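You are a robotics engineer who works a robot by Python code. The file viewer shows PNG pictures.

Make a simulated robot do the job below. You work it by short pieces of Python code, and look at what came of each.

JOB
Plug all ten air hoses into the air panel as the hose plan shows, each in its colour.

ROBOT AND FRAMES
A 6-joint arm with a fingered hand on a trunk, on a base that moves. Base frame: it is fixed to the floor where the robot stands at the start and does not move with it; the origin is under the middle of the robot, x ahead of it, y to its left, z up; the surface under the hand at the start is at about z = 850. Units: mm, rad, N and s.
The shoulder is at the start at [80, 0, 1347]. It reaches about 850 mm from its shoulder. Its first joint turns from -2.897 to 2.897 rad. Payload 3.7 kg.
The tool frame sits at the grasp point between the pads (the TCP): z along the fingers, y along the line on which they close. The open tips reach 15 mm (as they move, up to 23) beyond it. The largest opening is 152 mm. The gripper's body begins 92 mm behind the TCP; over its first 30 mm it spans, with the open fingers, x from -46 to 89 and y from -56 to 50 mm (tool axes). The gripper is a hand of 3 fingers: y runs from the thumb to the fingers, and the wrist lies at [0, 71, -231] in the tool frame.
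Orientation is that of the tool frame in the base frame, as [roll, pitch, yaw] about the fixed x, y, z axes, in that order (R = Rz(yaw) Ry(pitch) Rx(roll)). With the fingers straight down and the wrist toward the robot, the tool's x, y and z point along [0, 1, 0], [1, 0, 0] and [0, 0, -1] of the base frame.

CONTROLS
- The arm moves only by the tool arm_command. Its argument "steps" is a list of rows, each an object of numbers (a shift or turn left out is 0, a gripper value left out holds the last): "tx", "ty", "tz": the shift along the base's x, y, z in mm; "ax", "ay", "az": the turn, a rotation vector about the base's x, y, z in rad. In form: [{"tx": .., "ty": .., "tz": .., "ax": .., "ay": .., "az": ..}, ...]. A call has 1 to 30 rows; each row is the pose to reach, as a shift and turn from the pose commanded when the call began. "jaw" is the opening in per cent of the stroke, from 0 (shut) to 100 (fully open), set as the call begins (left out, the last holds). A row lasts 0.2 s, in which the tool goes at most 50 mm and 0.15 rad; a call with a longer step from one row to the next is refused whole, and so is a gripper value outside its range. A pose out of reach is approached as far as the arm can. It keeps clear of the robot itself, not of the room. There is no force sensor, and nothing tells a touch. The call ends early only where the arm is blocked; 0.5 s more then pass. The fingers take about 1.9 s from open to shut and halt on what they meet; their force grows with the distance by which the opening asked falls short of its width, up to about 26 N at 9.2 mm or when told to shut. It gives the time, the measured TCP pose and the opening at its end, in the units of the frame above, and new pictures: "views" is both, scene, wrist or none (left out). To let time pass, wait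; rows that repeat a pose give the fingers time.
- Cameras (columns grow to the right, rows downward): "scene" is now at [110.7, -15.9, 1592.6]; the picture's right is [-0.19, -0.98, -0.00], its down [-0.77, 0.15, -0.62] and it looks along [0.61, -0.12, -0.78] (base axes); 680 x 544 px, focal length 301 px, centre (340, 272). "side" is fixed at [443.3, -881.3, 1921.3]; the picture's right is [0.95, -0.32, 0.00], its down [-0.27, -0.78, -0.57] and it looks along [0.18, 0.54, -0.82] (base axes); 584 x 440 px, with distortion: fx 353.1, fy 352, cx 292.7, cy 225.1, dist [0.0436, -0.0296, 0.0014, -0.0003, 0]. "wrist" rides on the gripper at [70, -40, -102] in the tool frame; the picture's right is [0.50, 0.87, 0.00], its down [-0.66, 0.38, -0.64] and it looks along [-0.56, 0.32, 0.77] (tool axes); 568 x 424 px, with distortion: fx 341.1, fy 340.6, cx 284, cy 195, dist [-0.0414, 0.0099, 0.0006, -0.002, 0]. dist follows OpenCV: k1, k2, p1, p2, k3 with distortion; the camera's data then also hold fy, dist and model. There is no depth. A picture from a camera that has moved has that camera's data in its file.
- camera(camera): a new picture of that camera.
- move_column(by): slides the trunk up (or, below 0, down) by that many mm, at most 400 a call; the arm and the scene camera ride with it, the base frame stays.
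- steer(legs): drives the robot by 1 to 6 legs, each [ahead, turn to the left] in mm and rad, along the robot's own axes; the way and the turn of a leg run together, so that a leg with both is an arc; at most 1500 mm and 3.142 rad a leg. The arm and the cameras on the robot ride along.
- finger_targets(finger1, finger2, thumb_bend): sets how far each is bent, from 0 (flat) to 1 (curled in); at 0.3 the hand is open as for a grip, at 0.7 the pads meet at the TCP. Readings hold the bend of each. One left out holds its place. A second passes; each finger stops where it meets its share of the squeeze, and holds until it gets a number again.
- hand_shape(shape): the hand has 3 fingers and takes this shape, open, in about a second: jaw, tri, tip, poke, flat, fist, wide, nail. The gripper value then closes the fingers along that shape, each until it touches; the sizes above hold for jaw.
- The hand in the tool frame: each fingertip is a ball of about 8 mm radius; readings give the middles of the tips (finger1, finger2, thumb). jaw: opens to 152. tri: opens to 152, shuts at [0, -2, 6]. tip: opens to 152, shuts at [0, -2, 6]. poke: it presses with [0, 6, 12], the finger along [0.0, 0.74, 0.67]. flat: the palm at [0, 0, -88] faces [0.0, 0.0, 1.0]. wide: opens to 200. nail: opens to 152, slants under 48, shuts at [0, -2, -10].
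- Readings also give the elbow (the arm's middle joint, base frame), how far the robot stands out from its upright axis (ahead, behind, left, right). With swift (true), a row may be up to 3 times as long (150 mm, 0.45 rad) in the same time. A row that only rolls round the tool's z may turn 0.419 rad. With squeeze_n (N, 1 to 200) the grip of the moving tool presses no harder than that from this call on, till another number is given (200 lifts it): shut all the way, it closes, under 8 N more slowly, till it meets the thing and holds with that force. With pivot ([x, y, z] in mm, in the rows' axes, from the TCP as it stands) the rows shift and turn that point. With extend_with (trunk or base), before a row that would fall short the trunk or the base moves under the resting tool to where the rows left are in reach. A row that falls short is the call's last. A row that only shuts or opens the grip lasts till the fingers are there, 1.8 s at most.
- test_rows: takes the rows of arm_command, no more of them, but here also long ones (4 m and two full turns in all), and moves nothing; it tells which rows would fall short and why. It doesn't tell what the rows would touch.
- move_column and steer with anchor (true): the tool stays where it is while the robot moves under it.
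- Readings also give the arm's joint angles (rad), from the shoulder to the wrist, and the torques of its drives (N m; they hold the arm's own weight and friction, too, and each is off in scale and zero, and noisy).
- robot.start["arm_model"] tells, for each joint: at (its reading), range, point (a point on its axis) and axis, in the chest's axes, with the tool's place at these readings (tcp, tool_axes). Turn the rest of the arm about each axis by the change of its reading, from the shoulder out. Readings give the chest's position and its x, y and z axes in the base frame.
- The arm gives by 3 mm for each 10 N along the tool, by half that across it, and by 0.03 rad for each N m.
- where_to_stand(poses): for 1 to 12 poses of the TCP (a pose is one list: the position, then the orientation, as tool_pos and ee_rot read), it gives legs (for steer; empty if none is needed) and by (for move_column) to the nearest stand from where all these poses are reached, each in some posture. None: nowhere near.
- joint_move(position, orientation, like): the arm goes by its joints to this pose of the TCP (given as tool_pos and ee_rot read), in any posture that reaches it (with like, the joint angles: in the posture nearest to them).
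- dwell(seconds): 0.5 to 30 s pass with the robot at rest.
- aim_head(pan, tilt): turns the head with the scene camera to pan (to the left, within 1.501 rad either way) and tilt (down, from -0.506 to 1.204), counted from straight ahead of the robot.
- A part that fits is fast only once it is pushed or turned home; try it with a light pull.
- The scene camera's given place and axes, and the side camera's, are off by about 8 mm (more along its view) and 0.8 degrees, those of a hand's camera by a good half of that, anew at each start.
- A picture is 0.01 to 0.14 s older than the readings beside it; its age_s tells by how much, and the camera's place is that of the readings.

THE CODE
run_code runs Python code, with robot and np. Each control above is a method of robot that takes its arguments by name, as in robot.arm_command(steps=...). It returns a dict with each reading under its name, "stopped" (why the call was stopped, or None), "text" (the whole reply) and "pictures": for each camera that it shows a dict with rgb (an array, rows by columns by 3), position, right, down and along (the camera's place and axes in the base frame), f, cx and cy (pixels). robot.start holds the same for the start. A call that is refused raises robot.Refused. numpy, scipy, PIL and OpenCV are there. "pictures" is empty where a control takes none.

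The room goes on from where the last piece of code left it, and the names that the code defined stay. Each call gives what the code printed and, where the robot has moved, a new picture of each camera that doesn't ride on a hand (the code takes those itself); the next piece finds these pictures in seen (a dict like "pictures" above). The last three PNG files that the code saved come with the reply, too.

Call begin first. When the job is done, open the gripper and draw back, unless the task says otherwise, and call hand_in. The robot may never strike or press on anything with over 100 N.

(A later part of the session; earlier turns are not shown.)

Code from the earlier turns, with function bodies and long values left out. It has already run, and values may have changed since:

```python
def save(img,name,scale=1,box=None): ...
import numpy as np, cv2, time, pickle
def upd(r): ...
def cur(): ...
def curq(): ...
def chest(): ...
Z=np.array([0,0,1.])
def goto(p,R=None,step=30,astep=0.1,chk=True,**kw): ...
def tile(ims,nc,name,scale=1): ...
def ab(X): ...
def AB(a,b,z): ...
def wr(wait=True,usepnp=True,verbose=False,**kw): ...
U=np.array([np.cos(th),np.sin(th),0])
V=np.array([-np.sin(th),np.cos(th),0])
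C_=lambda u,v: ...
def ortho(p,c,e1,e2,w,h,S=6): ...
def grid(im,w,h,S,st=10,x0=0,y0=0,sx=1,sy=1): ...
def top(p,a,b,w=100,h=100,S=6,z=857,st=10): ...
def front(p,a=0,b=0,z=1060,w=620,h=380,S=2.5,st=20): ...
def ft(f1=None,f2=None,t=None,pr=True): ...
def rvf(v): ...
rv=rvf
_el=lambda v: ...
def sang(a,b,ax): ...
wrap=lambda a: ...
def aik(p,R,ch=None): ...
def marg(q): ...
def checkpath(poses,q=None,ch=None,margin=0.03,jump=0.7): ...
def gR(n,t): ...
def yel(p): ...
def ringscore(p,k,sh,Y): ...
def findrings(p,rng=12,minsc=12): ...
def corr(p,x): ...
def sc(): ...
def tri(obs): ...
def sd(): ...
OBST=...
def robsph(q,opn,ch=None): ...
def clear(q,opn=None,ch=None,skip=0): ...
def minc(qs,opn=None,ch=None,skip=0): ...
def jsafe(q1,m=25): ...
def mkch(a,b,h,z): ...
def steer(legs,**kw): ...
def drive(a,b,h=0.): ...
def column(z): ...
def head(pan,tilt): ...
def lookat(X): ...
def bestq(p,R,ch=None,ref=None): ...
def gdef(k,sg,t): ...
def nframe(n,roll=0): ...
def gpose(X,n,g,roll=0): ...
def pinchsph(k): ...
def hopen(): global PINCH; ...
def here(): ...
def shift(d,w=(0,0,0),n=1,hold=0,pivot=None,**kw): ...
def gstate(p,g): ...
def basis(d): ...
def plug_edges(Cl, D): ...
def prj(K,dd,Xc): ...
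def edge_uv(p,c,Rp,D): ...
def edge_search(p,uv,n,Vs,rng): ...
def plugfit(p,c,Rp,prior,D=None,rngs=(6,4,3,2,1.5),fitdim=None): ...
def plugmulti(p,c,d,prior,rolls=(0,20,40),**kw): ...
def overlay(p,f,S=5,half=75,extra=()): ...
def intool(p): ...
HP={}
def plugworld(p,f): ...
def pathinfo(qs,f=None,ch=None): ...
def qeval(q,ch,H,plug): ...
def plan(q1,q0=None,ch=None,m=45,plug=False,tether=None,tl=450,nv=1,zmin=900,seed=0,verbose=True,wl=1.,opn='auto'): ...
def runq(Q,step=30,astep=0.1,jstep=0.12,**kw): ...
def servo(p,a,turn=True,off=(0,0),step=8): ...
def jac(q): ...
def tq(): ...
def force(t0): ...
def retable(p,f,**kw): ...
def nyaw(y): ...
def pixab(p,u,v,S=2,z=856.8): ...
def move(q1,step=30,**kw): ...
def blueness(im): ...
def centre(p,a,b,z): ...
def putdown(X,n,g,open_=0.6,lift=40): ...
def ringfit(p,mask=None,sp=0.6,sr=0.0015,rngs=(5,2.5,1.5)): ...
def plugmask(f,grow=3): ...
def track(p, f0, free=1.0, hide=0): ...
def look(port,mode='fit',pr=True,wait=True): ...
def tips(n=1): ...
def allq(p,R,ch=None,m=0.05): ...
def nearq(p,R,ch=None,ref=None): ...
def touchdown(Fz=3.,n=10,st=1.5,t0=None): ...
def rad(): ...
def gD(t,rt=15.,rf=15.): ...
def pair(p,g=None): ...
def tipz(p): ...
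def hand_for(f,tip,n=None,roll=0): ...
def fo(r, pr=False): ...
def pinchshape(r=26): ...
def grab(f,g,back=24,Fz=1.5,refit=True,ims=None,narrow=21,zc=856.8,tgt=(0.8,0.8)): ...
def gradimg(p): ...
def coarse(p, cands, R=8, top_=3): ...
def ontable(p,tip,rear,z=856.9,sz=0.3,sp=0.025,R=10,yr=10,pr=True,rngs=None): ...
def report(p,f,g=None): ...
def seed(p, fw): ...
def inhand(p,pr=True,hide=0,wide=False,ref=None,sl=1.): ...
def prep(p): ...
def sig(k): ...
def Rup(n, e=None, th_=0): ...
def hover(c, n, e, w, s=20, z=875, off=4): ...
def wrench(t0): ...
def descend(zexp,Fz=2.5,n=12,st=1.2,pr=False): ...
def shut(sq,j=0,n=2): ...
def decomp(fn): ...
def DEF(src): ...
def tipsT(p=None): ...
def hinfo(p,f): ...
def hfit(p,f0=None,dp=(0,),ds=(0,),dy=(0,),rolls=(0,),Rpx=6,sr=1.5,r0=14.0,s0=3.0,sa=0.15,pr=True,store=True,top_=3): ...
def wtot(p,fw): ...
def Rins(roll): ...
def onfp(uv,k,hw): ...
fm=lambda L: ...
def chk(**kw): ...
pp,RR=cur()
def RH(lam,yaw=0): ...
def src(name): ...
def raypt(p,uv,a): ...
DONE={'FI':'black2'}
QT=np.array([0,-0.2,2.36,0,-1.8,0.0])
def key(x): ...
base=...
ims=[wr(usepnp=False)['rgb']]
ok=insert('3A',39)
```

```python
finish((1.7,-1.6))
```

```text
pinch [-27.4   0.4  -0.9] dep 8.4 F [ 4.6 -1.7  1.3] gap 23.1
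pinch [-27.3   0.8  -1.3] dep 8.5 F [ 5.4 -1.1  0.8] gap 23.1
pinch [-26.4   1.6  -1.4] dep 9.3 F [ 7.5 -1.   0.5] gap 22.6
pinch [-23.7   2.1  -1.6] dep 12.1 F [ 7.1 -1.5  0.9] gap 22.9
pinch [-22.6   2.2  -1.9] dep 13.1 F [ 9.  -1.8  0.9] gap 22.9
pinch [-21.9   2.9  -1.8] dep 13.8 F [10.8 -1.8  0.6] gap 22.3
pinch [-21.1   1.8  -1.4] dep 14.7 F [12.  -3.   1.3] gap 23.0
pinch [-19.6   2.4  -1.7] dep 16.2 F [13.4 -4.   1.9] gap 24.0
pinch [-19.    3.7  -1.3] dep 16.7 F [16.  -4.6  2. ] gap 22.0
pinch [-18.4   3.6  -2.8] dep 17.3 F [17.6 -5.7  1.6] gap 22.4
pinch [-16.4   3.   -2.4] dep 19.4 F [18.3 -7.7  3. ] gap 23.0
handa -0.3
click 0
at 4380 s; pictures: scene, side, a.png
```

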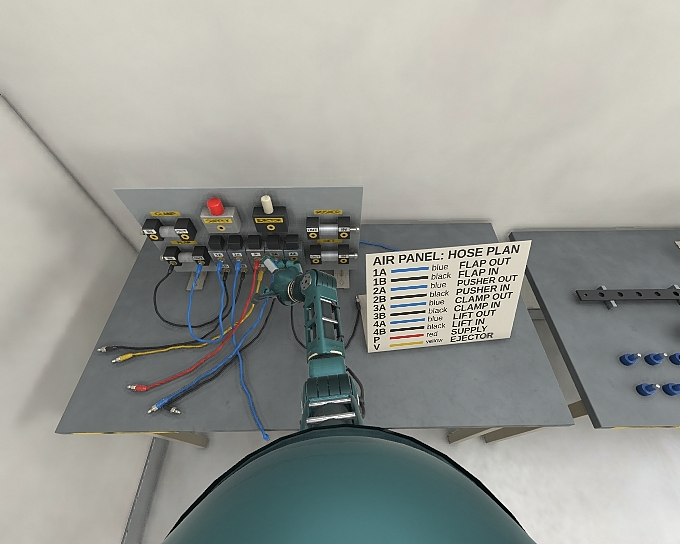

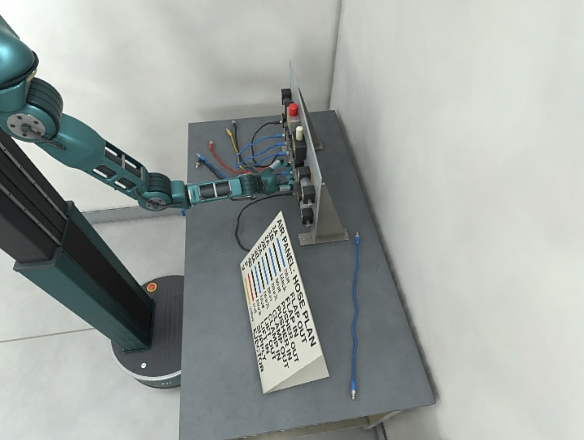

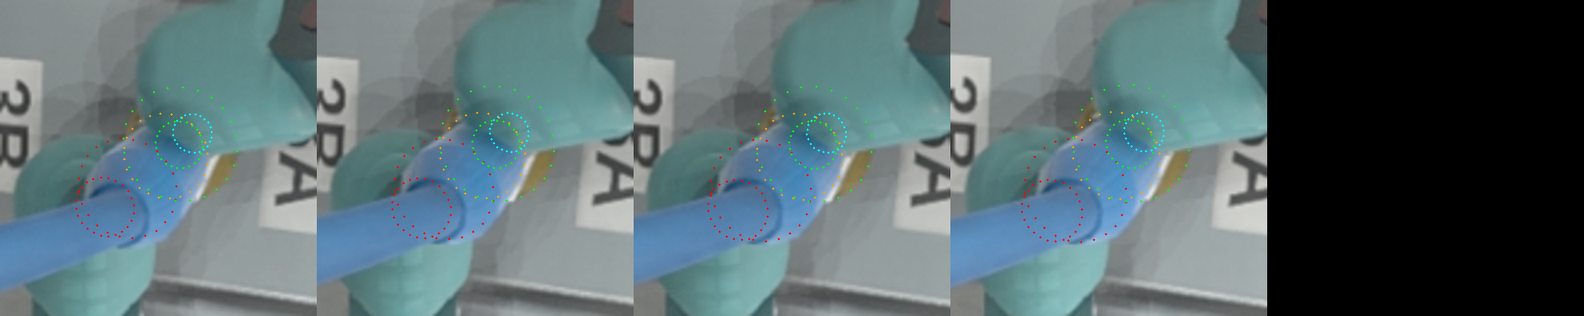

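```python
E=HP['E']; shift(2*V-0.5*Z,hold=2); p=pstat('3A',E['tb'],3); shift(-1.5*Z,hold=2); p=pstat('3A',E['tb'],3)
p,fs=letgo(); save(p['rgb'],'b.png',1.0)
DEF('''
def slipout(sg=-1):
    ft(t=0.15,pr=False); shift(-18*U+12*Z+sg*30*V,n=4); shift(-10*U+20*Z+sg*35*V,n=4,hold=1)
    shift(-15*U+50*Z+sg*10*V,n=5,hold=1); zoomside()
''')
slipout()
```

```text
pinch [-16.4   3.1  -2.4] dep 19.4 F [18.6 -4.9  2.1] gap 23.0
pinch [-16.2   3.3  -2.5] dep 19.5 F [18.6 -4.3  0.9] gap 23.0
3A depth 7.7 yaw -3.4 pitch -5.2 score 0.57 n 50
at 4393 s; pictures: scene, side, b.png, z.png
```

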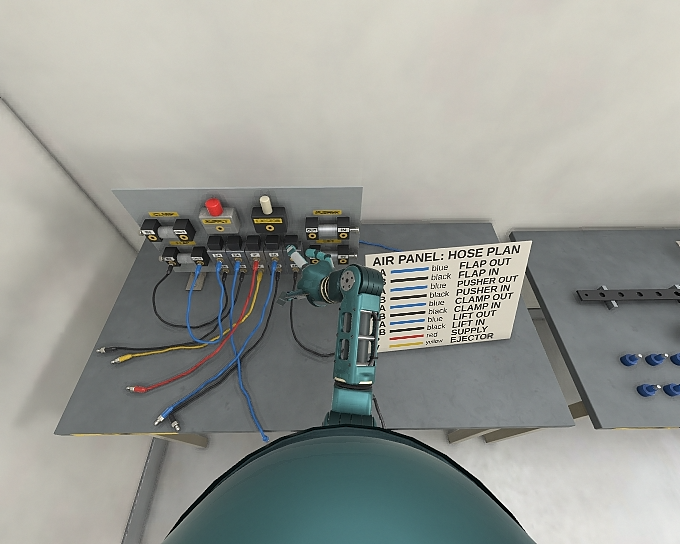

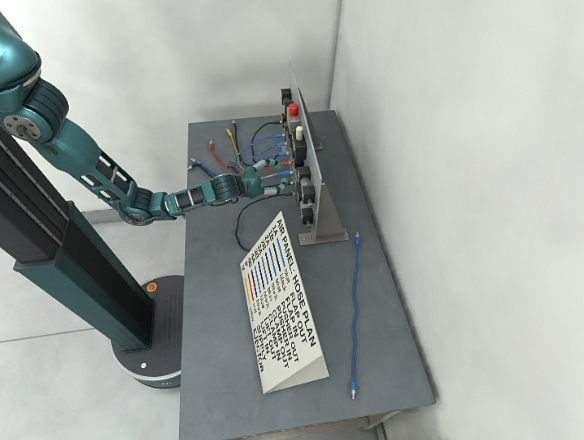

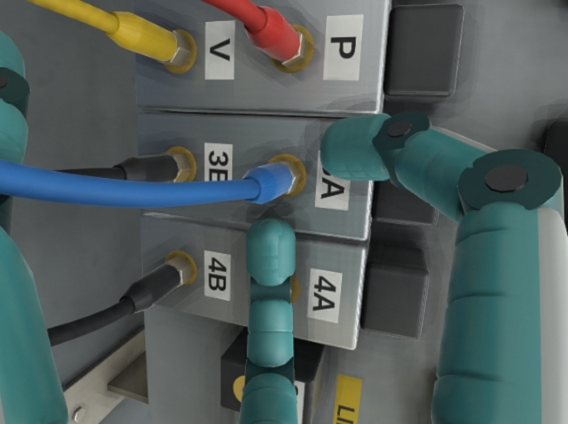

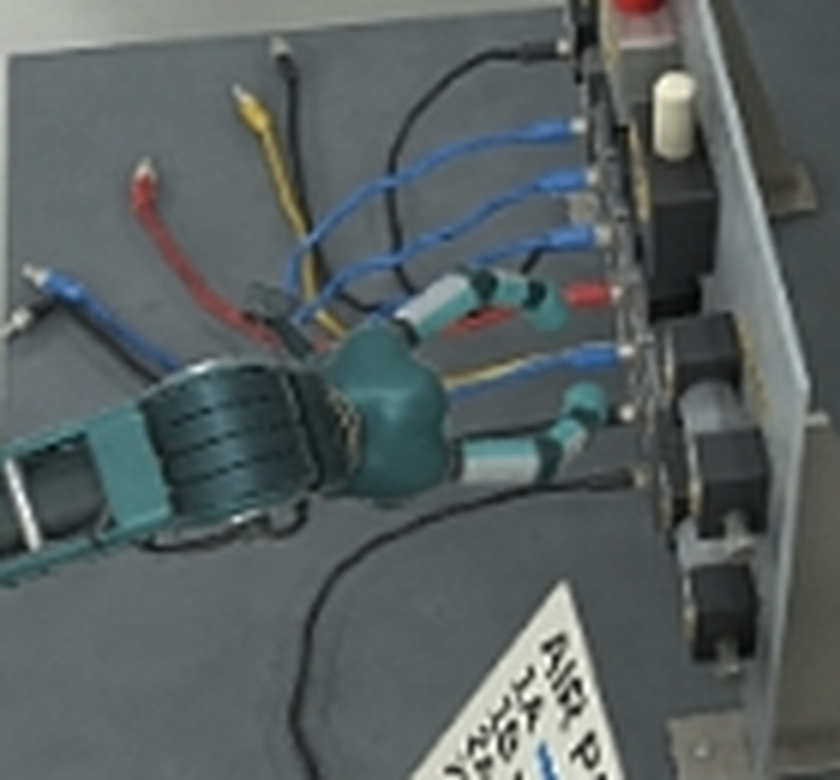

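```python
shape('nail',24)
DEF('''
def steeplook(port,ports,offs=None,zmin=1020):
    q=steep(port,offs or [(-90,-110,160),(-100,-130,150),(-100,-80,180),(-110,-120,170)])
    move(q,zmin=zmin); p=wr(usepnp=False); ringfit(p,None); tile(seatview(p,ports,S=7,half=26),4,'a.png',1.0); save(p['rgb'],'b.png',1.3); return p
''')
p=steeplook('3A',['3A','P','2A','4B','3B','V'],[(-90,-130,150),(-100,-140,150),(-100,-110,170),(-110,-120,170)])
```

```text
(np.float64(0.31668557515127915), array([ 0.192,  0.205,  1.345,  1.715, -1.348,  1.018]), (-90, -130, 150), 340, 0.35, 49, array([ -75., -115., 1049.]))
plan ok True min clr 37 len 71 zmax 1093
at 4409 s; pictures: scene, side, a.png, b.png
```

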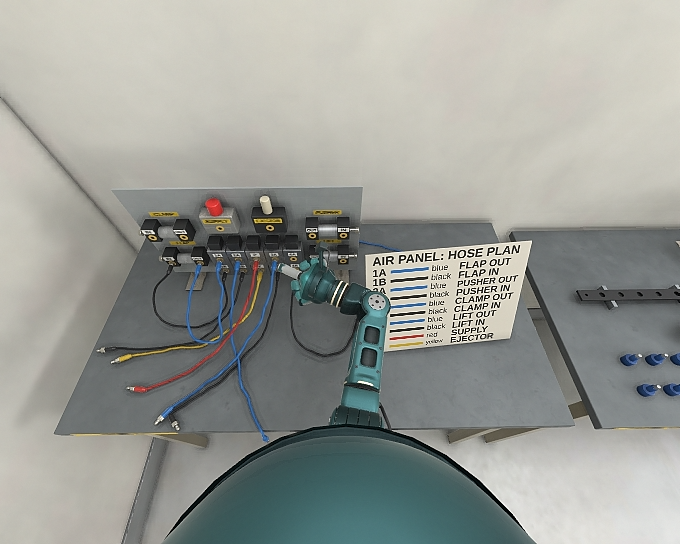

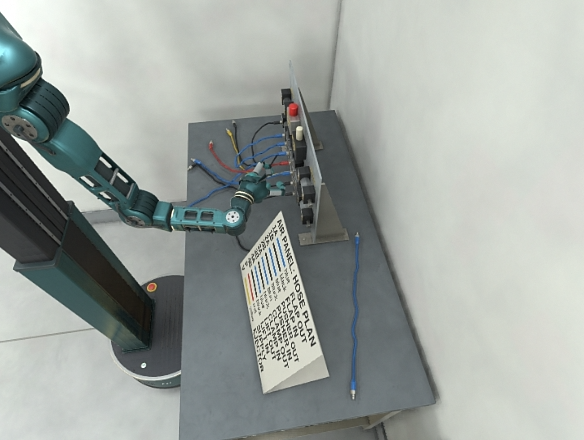

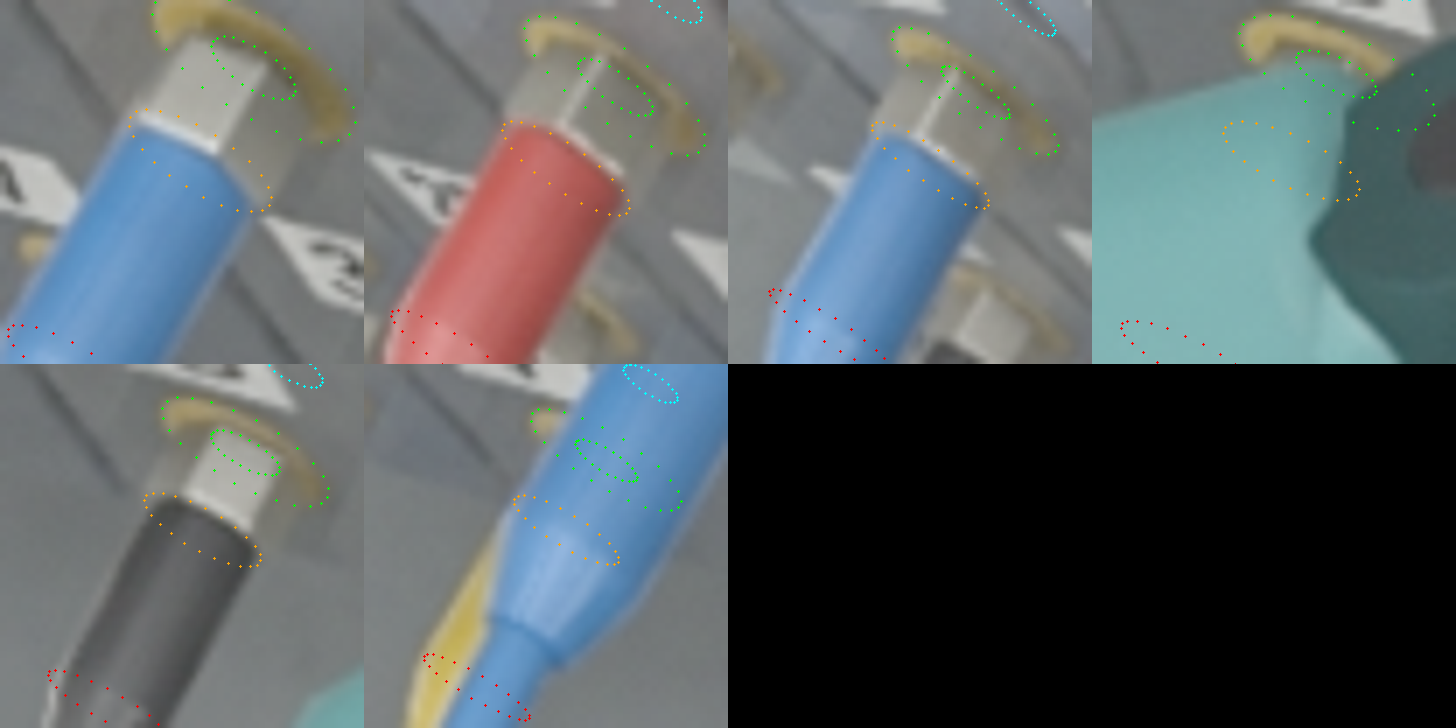

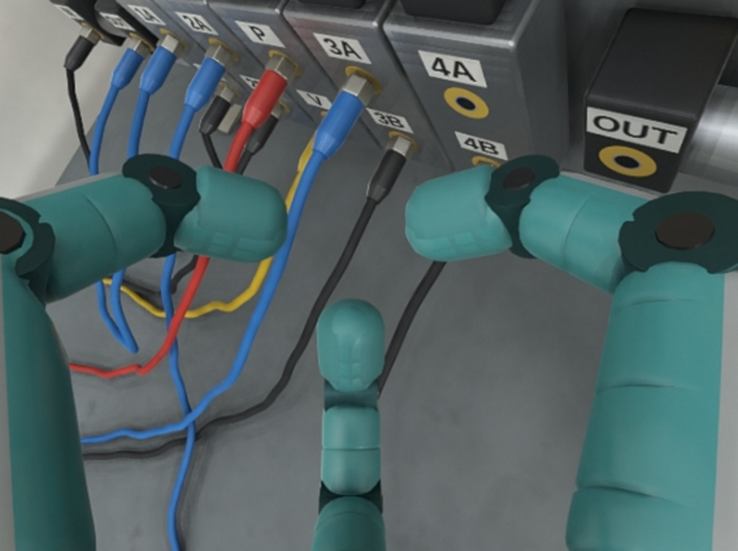

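```python
for n in ['chuckon','chuckpush','chuckout','toa','steeplook','insert','finish','slipout','jcarry','Rch']:
    try:
        print('-----',n); r=src(n)
        if r: print(r)
    except Exception as e: print(n,'ERR',e)
```

```text
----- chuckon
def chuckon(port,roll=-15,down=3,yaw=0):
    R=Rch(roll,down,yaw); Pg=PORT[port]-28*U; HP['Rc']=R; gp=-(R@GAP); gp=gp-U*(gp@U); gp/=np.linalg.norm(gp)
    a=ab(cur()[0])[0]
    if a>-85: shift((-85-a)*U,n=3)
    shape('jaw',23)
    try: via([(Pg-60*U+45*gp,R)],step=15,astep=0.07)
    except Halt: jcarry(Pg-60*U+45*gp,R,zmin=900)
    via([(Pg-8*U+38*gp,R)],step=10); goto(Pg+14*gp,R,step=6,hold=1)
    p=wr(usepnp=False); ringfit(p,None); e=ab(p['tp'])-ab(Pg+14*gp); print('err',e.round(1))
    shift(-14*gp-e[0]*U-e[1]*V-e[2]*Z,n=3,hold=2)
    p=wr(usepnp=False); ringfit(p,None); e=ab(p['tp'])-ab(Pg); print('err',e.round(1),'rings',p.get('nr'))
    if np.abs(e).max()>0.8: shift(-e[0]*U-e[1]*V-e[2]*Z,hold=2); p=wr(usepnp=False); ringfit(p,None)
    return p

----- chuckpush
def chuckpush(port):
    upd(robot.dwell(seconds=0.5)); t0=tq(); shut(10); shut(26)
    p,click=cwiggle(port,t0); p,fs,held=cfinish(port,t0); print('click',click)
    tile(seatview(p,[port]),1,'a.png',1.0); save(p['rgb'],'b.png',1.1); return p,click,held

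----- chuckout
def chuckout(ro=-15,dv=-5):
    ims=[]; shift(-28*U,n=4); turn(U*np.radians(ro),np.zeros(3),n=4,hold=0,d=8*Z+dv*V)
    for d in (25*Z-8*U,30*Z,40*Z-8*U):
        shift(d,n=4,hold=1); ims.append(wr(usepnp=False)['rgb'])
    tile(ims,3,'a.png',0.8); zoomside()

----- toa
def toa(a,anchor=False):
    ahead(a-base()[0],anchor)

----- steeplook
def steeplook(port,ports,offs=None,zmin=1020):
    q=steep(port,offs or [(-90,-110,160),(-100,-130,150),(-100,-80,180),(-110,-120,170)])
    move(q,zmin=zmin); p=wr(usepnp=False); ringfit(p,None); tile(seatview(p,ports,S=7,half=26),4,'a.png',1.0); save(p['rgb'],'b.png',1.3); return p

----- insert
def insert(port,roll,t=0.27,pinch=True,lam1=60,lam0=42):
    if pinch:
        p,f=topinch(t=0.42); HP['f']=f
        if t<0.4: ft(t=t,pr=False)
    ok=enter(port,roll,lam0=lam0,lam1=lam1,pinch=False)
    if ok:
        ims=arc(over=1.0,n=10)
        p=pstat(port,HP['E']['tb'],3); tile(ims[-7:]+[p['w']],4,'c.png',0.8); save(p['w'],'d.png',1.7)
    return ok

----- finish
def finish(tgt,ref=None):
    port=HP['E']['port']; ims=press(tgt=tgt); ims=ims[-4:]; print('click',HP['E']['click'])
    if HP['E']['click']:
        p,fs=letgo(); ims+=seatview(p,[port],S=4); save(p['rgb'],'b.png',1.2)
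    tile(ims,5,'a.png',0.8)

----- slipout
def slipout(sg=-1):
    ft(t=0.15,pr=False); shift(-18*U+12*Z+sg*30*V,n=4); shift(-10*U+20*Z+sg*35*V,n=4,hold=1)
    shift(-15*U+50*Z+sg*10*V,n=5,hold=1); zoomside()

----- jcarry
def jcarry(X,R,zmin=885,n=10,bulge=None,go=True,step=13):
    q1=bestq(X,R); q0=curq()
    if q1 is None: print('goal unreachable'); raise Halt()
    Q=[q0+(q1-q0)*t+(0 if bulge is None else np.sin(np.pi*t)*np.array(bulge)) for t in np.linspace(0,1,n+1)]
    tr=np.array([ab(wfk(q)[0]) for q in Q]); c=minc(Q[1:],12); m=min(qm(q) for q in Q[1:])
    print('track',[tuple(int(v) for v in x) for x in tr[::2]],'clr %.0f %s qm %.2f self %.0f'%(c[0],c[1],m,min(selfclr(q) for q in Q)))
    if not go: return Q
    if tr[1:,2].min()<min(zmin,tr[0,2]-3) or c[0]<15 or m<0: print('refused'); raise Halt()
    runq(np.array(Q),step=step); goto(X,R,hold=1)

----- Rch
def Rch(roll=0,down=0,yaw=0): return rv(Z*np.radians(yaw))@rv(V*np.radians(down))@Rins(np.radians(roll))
at 4409 s; pictures: none, as the robot has not moved
```

```python
toa(-680,False)
shift(-50*U+20*Z,n=4)
jcarry(AB(-130,-58,1110),Rch(-25,3,4),zmin=1020)
p=chuckon('3A',-25,3,4)
save(p['rgb'],'b.png',1.4); zoomside()
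```

```text
track [(-156, -113, 1067), (-151, -96, 1029), (-144, -90, 1013), (-135, -87, 1022), (-127, -78, 1056), (-130, -58, 1109)] clr 109 panel qm 0.30 self 99
refused
Traceback (most recent call last):
  File "code539", line 3, in <module>
    jcarry(AB(-130,-58,1110),Rch(-25,3,4),zmin=1020)
    ~~~~~~^^^^^^^^^^^^^^^^^^^^^^^^^^^^^^^^^^^^^^^^^^
Halt
at 4412 s; pictures: scene, side
```

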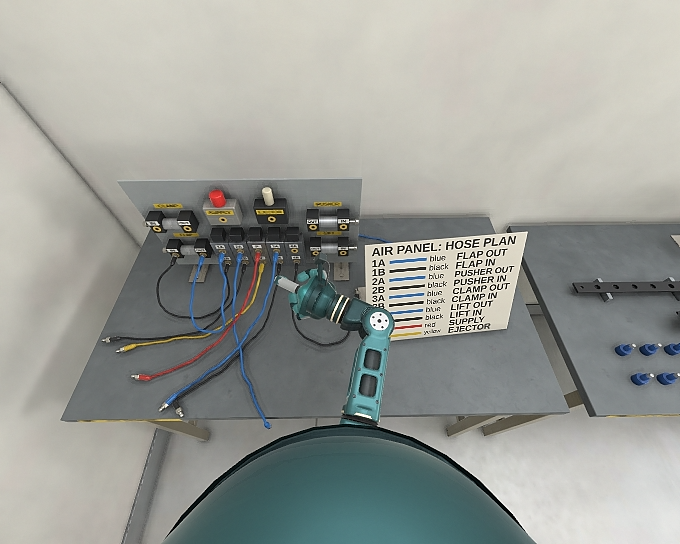

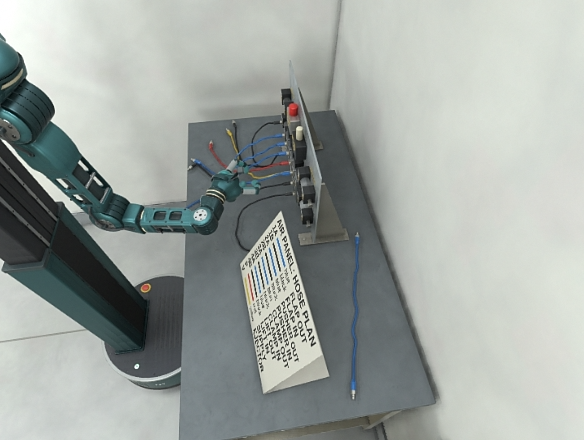

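```python
shift(50*Z,n=3)
jcarry(AB(-130,-58,1130),Rch(-25,3,4),zmin=1030)
p=chuckon('3A',-25,3,4)
save(p['rgb'],'b.png',1.4); zoomside()
```

```text
track [(-153, -113, 1119), (-143, -98, 1079), (-135, -92, 1061), (-128, -87, 1065), (-125, -77, 1089), (-130, -58, 1129)] clr 106 panel qm 0.31 self 102
err [ 0.3 -0.3 -0.2]
err [ 0.1  0.2 -0.2] rings 123
at 4436 s; pictures: scene, side, b.png, z.png
```

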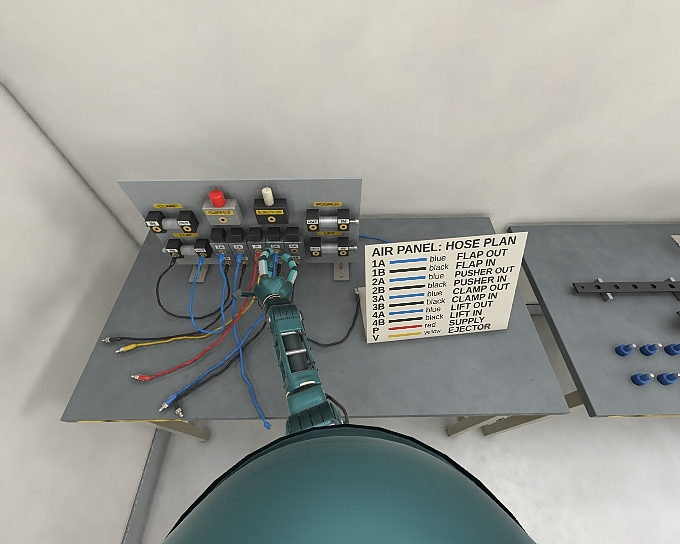

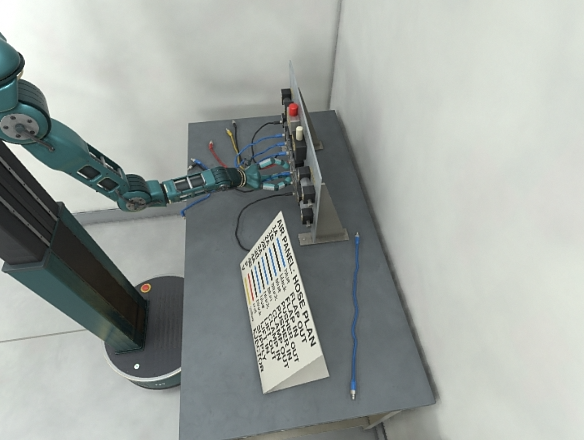

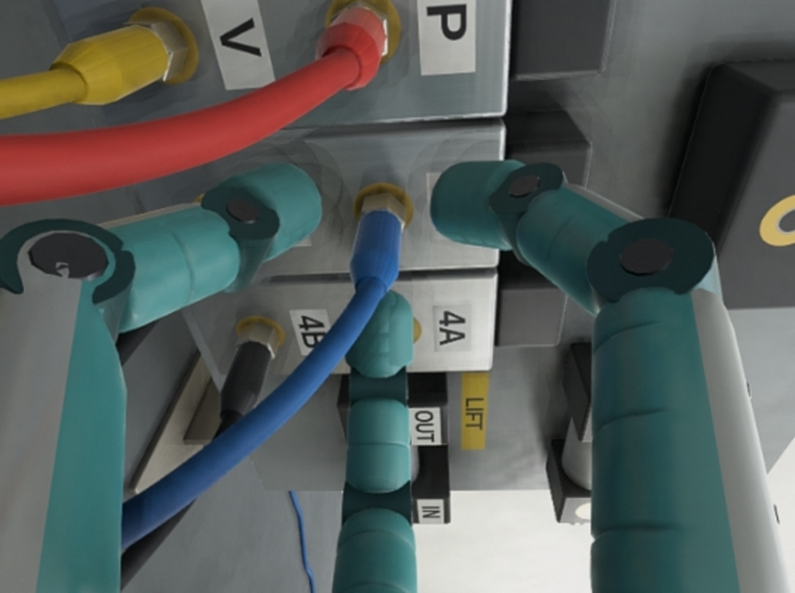

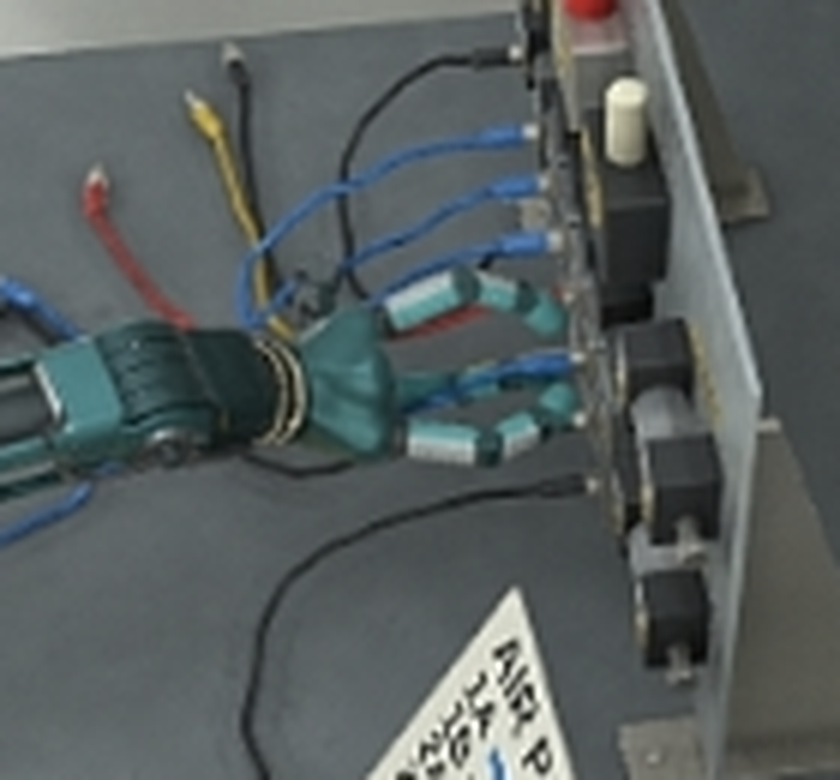

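```python
p,click,held=chuckpush('3A')
print(held)
```

```text
opening 4.9 [[11.3, 6.2, 6.8], [-11.5, 5.9, 6.4], [0.1, -12.1, 6.6]]
opening 4.8 [[9.9, 5.9, 5.6], [-9.8, 5.6, 6.1], [0.0, -11.1, 6.6]]
tcp [-27.6   0.4  -0.3] F [-1.   0.4  1.8] r [11.5 11.3 10.2] z [6. 6. 6.]
tcp [-27.2   0.4  -0.4] F [5.8 0.4 1.5] r [11.5 11.3 10.2] z [6. 6. 6.]
tcp [-26.6   0.4  -0.6] F [12.8  0.6  0.4] r [11.5 11.3 10.2] z [6. 6. 6.]
tcp [-24.6   0.5  -0.7] F [17.5  0.8 -0.3] r [11.5 11.3 10.2] z [6. 6. 6.]
tcp [-24.4   0.5  -0.7] F [20.3  0.4 -1. ] r [11.5 11.3 10.2] z [6. 6. 6.]
tcp [-24.3   0.5  -0.8] F [21.3  0.7 -2.7] r [11.5 11.3 10.2] z [6. 6. 6.]
tcp [-24.3   0.7  -0.7] F [20.4  2.5 -1.2] r [11.5 11.3 10.2] z [6. 6. 6.]
tcp [-24.4   0.6  -0.4] F [21.   0.7  0.1] r [11.5 11.3 10.2] z [6. 6. 6.]
tcp [-24.3   0.4  -0.6] F [20.9 -3.  -1.1] r [11.5 11.3 10.2] z [6. 6. 6.]
tcp [-24.2   0.5  -1. ] F [22.1  0.2 -5.4] r [11.5 11.3 10.2] z [6. 6. 6.]
tcp [-24.2   0.8  -0.7] F [21.2  4.6 -1.7] r [11.5 11.3 10.2] z [6. 6. 6.]
tcp [-24.2   0.7  -0.3] F [18.4  1.1  3.5] r [11.5 11.3 10.2] z [6. 6. 6.]
tcp [-24.2   0.2  -0.5] F [20.3 -5.1 -0.3] r [11.5 11.3 10.2] z [6. 6. 6.]
tcp [-24.1   0.4  -0.6] F [20.8 -0.7 -1.2] r [11.5 11.3 10.2] z [6. 6. 6.]
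tcp [-24.8   0.4  -0.4] F [ 4.7 -0.8  1.5] r [11.5 11.3 10.2] z [6. 6. 6.]
tcp [-25.    0.5  -0.3] F [-1.5 -0.2  3.3] r [11.5 11.3 10.2] z [6. 6. 6.]
tcp [-25.1   0.3  -0.1] F [-2.9 -1.3  3.3] r [11.5 11.3 10.2] z [6. 6. 6.]
tcp [-25.2   0.4  -0.3] F [-4.3 -0.   2.2] r [11.5 11.3 10.2] z [6. 6. 6.]
tcp [-25.4   0.4  -0. ] F [-7.8  0.1  3.5] r [11.5 11.3 10.2] z [6. 6. 6.]
3A depth 15.8 yaw 1.4 pitch 1.2 score 0.50 n 70
held in pull: True
click 0
True
at 4471 s; pictures: scene, side, a.png, b.png
```

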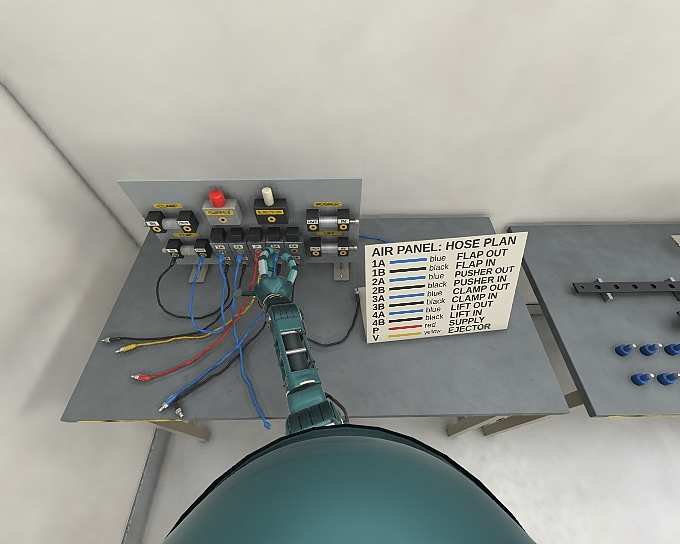

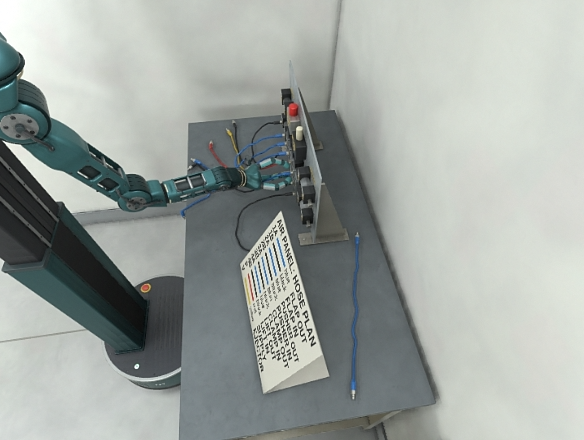

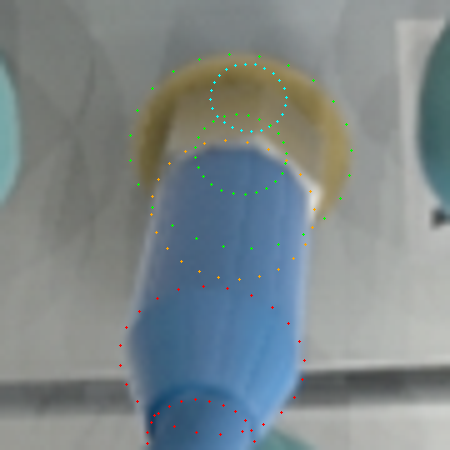

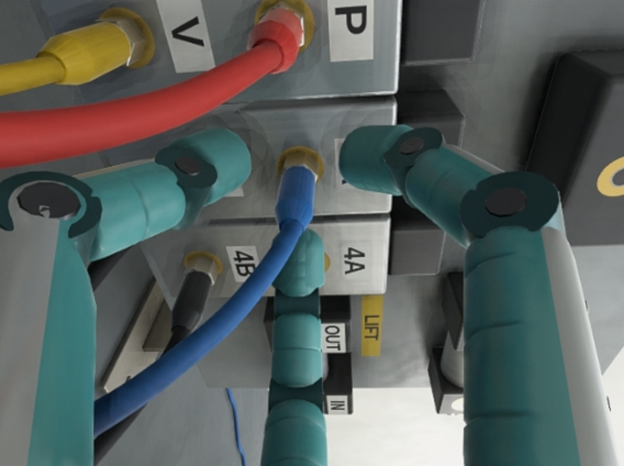

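```python
DONE['3A']=1
print(DONE.keys())
chuckout(ro=-18)
```

```text
dict_keys(['FI', '1B', '2B', 'FO', '1A', 'V', '3B', '2A', '4B', 'P', '3A'])
at 4480 s; pictures: scene, side, a.png, z.png
```

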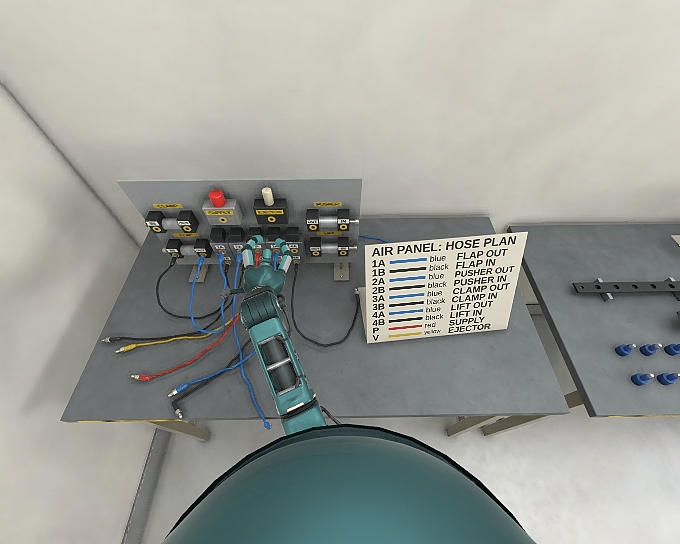

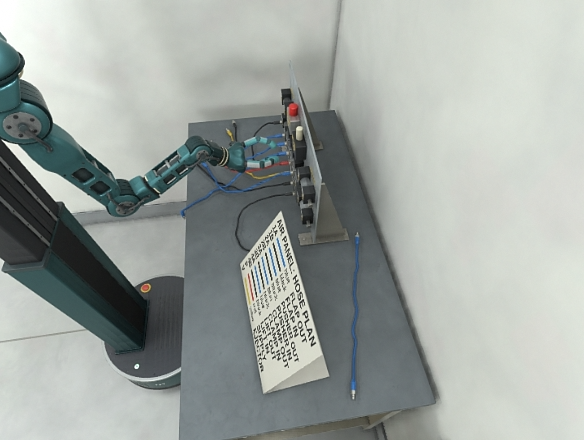

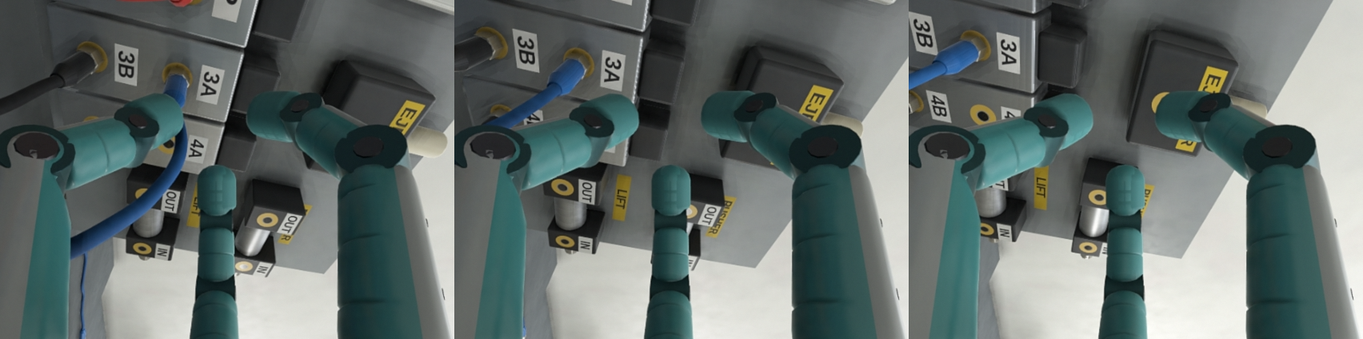

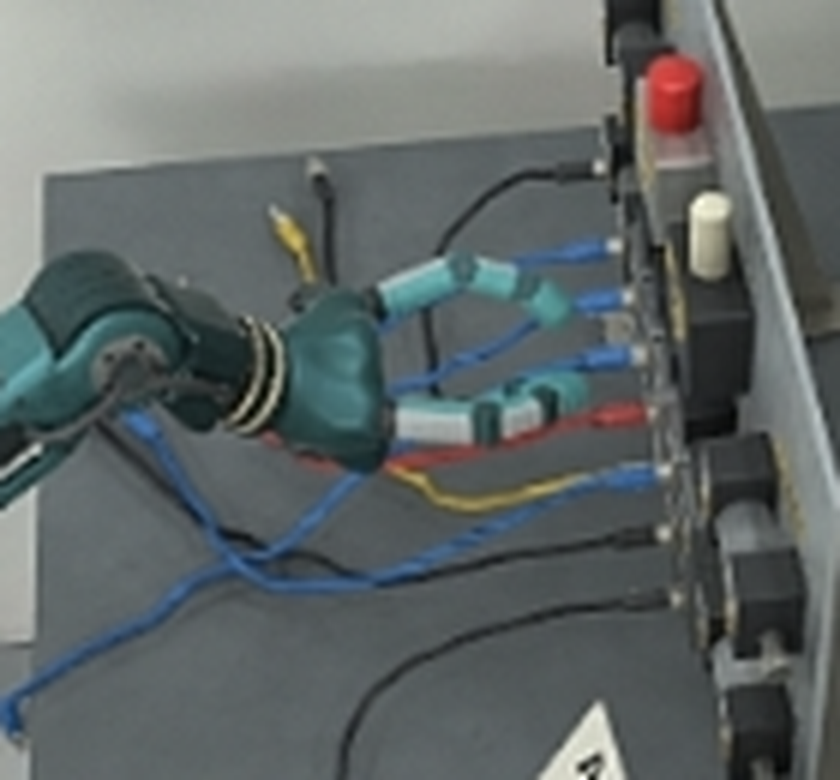

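```python
for n in ['gostand','gohover','pickto','picksearch','pickopts','picklow','pp','anchordrive','park','survey','slowcol','sweepok','hchk','topinch','enter','RH','leave','letgo','press']:
    print('-----',n)
    try:
        r=src(n)
        if r: print(r)
    except Exception as e:
        try: print(decomp(globals()[n]))
        except Exception as e2: print('ERR',e,e2)
```

```text
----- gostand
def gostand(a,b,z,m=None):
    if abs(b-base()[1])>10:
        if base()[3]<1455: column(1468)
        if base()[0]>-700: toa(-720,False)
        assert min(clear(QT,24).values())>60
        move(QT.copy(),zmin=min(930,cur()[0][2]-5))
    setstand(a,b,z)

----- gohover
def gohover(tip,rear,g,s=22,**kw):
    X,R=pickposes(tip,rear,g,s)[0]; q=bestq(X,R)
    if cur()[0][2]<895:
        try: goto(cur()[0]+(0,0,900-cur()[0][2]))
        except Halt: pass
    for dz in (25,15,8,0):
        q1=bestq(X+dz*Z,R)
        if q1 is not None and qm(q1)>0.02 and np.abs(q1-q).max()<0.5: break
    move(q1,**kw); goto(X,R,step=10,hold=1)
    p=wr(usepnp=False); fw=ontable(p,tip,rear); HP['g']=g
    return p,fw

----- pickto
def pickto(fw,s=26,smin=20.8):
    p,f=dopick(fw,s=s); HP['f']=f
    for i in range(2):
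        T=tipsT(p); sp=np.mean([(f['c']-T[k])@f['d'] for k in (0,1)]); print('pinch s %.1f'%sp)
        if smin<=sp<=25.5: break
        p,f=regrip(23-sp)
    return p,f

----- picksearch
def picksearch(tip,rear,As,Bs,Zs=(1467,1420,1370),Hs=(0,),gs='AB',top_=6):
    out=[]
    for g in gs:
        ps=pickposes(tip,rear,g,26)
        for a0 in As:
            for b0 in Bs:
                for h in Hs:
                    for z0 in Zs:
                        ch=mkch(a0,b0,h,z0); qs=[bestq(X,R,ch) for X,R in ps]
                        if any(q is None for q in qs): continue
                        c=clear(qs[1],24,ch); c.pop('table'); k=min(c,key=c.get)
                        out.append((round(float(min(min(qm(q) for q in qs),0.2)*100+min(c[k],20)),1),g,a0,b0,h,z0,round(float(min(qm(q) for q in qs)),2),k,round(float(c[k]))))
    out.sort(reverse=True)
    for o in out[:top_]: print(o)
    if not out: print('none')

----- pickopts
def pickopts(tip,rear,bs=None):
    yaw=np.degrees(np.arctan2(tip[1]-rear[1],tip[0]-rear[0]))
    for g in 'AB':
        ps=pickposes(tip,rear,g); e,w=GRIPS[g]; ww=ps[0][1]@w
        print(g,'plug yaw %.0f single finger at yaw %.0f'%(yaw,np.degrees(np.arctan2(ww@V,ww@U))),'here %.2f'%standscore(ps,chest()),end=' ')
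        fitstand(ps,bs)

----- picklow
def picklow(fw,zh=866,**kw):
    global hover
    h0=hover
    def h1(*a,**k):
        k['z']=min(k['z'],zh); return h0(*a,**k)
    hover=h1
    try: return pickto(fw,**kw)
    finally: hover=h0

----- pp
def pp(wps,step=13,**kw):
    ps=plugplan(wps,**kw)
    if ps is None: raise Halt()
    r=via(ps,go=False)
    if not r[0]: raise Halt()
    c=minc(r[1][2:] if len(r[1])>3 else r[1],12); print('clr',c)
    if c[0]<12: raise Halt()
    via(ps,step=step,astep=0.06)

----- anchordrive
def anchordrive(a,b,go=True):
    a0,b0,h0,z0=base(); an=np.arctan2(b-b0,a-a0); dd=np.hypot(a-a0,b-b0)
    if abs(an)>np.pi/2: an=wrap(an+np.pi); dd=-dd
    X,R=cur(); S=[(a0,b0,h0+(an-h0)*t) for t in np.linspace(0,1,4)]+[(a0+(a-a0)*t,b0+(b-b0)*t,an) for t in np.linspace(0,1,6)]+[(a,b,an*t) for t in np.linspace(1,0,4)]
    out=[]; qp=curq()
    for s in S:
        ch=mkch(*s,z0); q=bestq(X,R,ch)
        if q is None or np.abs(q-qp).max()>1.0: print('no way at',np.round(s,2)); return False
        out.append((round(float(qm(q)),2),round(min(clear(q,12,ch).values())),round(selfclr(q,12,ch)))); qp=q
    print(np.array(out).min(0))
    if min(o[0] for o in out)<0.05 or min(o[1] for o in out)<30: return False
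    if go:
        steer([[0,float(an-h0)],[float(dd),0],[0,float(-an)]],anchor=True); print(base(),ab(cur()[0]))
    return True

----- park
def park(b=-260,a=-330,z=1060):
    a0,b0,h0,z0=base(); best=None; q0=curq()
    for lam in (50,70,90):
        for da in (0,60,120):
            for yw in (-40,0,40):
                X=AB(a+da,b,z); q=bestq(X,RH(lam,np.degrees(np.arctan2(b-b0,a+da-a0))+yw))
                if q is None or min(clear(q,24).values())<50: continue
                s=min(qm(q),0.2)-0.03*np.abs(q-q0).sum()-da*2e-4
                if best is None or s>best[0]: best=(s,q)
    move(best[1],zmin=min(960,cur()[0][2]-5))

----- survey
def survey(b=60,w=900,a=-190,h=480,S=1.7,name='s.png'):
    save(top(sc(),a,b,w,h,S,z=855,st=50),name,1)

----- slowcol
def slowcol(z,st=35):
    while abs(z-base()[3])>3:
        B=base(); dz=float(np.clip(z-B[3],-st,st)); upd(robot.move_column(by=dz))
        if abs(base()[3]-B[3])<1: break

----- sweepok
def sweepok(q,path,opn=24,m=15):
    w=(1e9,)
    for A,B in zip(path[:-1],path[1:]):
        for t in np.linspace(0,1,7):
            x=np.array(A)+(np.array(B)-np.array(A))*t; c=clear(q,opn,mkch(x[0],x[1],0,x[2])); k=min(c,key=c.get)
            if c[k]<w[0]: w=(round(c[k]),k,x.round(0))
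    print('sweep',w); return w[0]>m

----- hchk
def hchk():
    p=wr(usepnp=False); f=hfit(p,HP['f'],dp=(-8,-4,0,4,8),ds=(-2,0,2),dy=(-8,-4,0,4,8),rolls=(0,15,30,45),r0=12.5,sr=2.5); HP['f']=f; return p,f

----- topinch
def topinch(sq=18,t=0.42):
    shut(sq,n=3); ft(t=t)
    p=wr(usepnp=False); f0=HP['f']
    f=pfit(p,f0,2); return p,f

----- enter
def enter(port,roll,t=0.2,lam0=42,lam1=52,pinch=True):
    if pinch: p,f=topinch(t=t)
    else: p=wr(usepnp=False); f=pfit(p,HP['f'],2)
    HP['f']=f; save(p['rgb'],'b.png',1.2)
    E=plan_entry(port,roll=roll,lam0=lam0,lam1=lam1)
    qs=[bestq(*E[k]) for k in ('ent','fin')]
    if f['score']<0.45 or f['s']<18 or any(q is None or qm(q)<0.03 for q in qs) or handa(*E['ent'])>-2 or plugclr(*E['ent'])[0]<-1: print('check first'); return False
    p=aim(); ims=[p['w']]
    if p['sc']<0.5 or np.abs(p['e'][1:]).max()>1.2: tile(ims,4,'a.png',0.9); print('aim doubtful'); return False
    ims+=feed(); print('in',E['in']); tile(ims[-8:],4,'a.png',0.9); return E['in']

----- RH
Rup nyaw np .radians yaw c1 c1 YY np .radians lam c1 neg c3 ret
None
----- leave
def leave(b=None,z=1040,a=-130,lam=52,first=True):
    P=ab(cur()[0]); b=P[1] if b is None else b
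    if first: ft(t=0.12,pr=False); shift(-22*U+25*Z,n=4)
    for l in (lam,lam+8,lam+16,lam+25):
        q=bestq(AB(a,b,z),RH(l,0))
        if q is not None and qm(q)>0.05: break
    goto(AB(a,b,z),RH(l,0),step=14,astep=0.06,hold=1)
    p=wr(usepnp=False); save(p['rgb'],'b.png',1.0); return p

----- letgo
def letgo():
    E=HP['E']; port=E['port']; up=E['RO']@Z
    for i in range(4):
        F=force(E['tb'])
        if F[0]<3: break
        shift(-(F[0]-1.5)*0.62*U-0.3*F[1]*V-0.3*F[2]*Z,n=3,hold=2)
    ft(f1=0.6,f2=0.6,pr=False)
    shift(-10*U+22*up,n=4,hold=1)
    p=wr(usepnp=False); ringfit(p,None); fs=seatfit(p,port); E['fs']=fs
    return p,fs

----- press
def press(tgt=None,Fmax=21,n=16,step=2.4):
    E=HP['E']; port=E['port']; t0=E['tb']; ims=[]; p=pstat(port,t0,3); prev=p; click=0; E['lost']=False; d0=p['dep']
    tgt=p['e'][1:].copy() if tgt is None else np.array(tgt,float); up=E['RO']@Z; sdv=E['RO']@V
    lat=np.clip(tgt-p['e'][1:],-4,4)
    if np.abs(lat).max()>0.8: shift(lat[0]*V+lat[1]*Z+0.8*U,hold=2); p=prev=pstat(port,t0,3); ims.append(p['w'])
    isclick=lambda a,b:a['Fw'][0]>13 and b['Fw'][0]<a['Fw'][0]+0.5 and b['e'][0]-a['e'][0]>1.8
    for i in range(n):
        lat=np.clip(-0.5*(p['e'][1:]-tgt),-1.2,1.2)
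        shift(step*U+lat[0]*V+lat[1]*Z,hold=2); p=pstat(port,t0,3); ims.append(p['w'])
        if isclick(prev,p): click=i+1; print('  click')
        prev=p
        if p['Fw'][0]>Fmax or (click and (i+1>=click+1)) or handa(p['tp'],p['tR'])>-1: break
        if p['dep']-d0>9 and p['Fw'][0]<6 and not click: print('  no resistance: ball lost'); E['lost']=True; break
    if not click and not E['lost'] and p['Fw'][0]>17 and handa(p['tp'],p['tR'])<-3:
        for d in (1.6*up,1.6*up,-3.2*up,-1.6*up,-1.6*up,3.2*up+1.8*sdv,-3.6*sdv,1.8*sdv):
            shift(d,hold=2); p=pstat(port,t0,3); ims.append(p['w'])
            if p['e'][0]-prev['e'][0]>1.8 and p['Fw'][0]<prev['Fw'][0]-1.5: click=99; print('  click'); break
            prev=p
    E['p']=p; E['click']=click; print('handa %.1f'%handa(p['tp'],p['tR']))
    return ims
at 4480 s; pictures: none, as the robot has not moved
```

```python
shift(-60*U+40*Z,n=4)
shape('nail',24)
gostand(-470,-800,1420)
print(base(),ab(cur()[0]))
survey(b=-620,w=560,a=60,h=460,S=2.2)
```

```text
plan ok True min clr 140 len 224 zmax 1151 
sidestep: arm too near (np.float64(29.4369585160987), 'card')
Traceback (most recent call last):
  File "code544", line 3, in <module>
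    gostand(-470,-800,1420)
    ~~~~~~~^^^^^^^^^^^^^^^^
Halt
at 4489 s; pictures: scene, side
```

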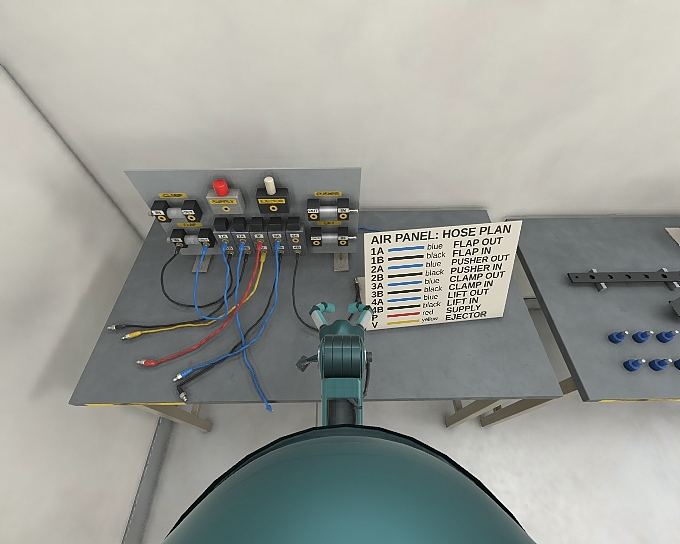

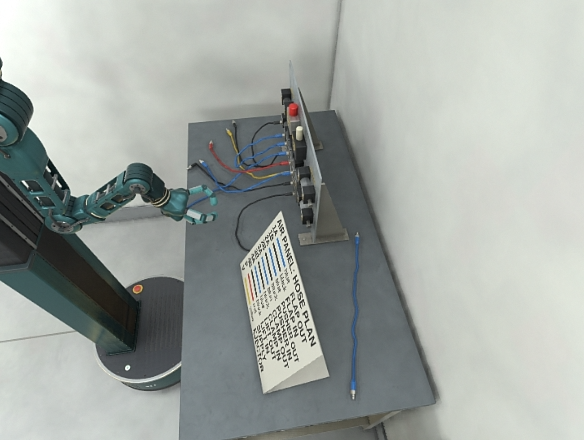

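```python
for n in ['setstand','sidestep','ahead','pickposes','dopick']:
    print('-----',n)
    try:
        r=src(n)
        if r: print(r)
    except Exception as e:
        try: print(decomp(globals()[n]))
        except Exception as e2: print('ERR',e,e2)
print(base(),ab(cur()[0]),curq().round(2),QT.round(2))
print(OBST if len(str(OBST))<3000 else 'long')
```

```text
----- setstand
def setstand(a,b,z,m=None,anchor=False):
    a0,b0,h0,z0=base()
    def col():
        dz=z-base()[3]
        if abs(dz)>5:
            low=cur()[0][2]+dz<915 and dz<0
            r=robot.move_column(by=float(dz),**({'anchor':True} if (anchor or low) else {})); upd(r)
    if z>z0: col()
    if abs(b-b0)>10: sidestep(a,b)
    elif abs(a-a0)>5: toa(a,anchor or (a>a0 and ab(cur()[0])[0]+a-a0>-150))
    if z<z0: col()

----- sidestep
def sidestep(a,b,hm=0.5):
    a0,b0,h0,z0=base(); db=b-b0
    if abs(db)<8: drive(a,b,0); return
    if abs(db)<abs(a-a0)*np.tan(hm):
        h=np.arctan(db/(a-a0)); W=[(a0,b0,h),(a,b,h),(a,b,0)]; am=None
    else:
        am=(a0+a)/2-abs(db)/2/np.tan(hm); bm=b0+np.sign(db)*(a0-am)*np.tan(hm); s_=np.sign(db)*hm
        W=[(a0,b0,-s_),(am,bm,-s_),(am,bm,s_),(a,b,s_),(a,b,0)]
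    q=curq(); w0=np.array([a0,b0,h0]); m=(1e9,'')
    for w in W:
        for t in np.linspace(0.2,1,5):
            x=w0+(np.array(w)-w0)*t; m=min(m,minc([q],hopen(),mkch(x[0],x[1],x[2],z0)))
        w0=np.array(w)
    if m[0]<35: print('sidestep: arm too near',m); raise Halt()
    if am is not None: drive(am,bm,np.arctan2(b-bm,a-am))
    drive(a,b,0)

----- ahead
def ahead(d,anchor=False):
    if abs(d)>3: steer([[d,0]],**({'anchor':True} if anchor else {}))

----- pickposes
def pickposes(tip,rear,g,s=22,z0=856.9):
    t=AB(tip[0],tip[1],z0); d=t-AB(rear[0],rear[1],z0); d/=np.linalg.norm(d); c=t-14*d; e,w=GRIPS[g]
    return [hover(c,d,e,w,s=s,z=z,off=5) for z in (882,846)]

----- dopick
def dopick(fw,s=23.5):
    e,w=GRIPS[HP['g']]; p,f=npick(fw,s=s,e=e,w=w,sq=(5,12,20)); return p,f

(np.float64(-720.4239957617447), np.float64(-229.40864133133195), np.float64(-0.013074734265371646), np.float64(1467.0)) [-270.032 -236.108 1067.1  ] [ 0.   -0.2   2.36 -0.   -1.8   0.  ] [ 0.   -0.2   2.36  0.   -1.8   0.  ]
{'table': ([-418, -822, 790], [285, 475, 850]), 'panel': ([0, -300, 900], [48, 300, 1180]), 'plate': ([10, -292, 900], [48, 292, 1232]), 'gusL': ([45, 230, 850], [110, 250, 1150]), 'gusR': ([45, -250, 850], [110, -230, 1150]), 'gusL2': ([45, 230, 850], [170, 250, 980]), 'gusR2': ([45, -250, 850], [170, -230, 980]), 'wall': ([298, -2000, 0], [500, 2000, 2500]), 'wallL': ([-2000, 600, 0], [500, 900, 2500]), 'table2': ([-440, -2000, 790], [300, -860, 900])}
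at 4489 s; pictures: none, as the robot has not moved
```

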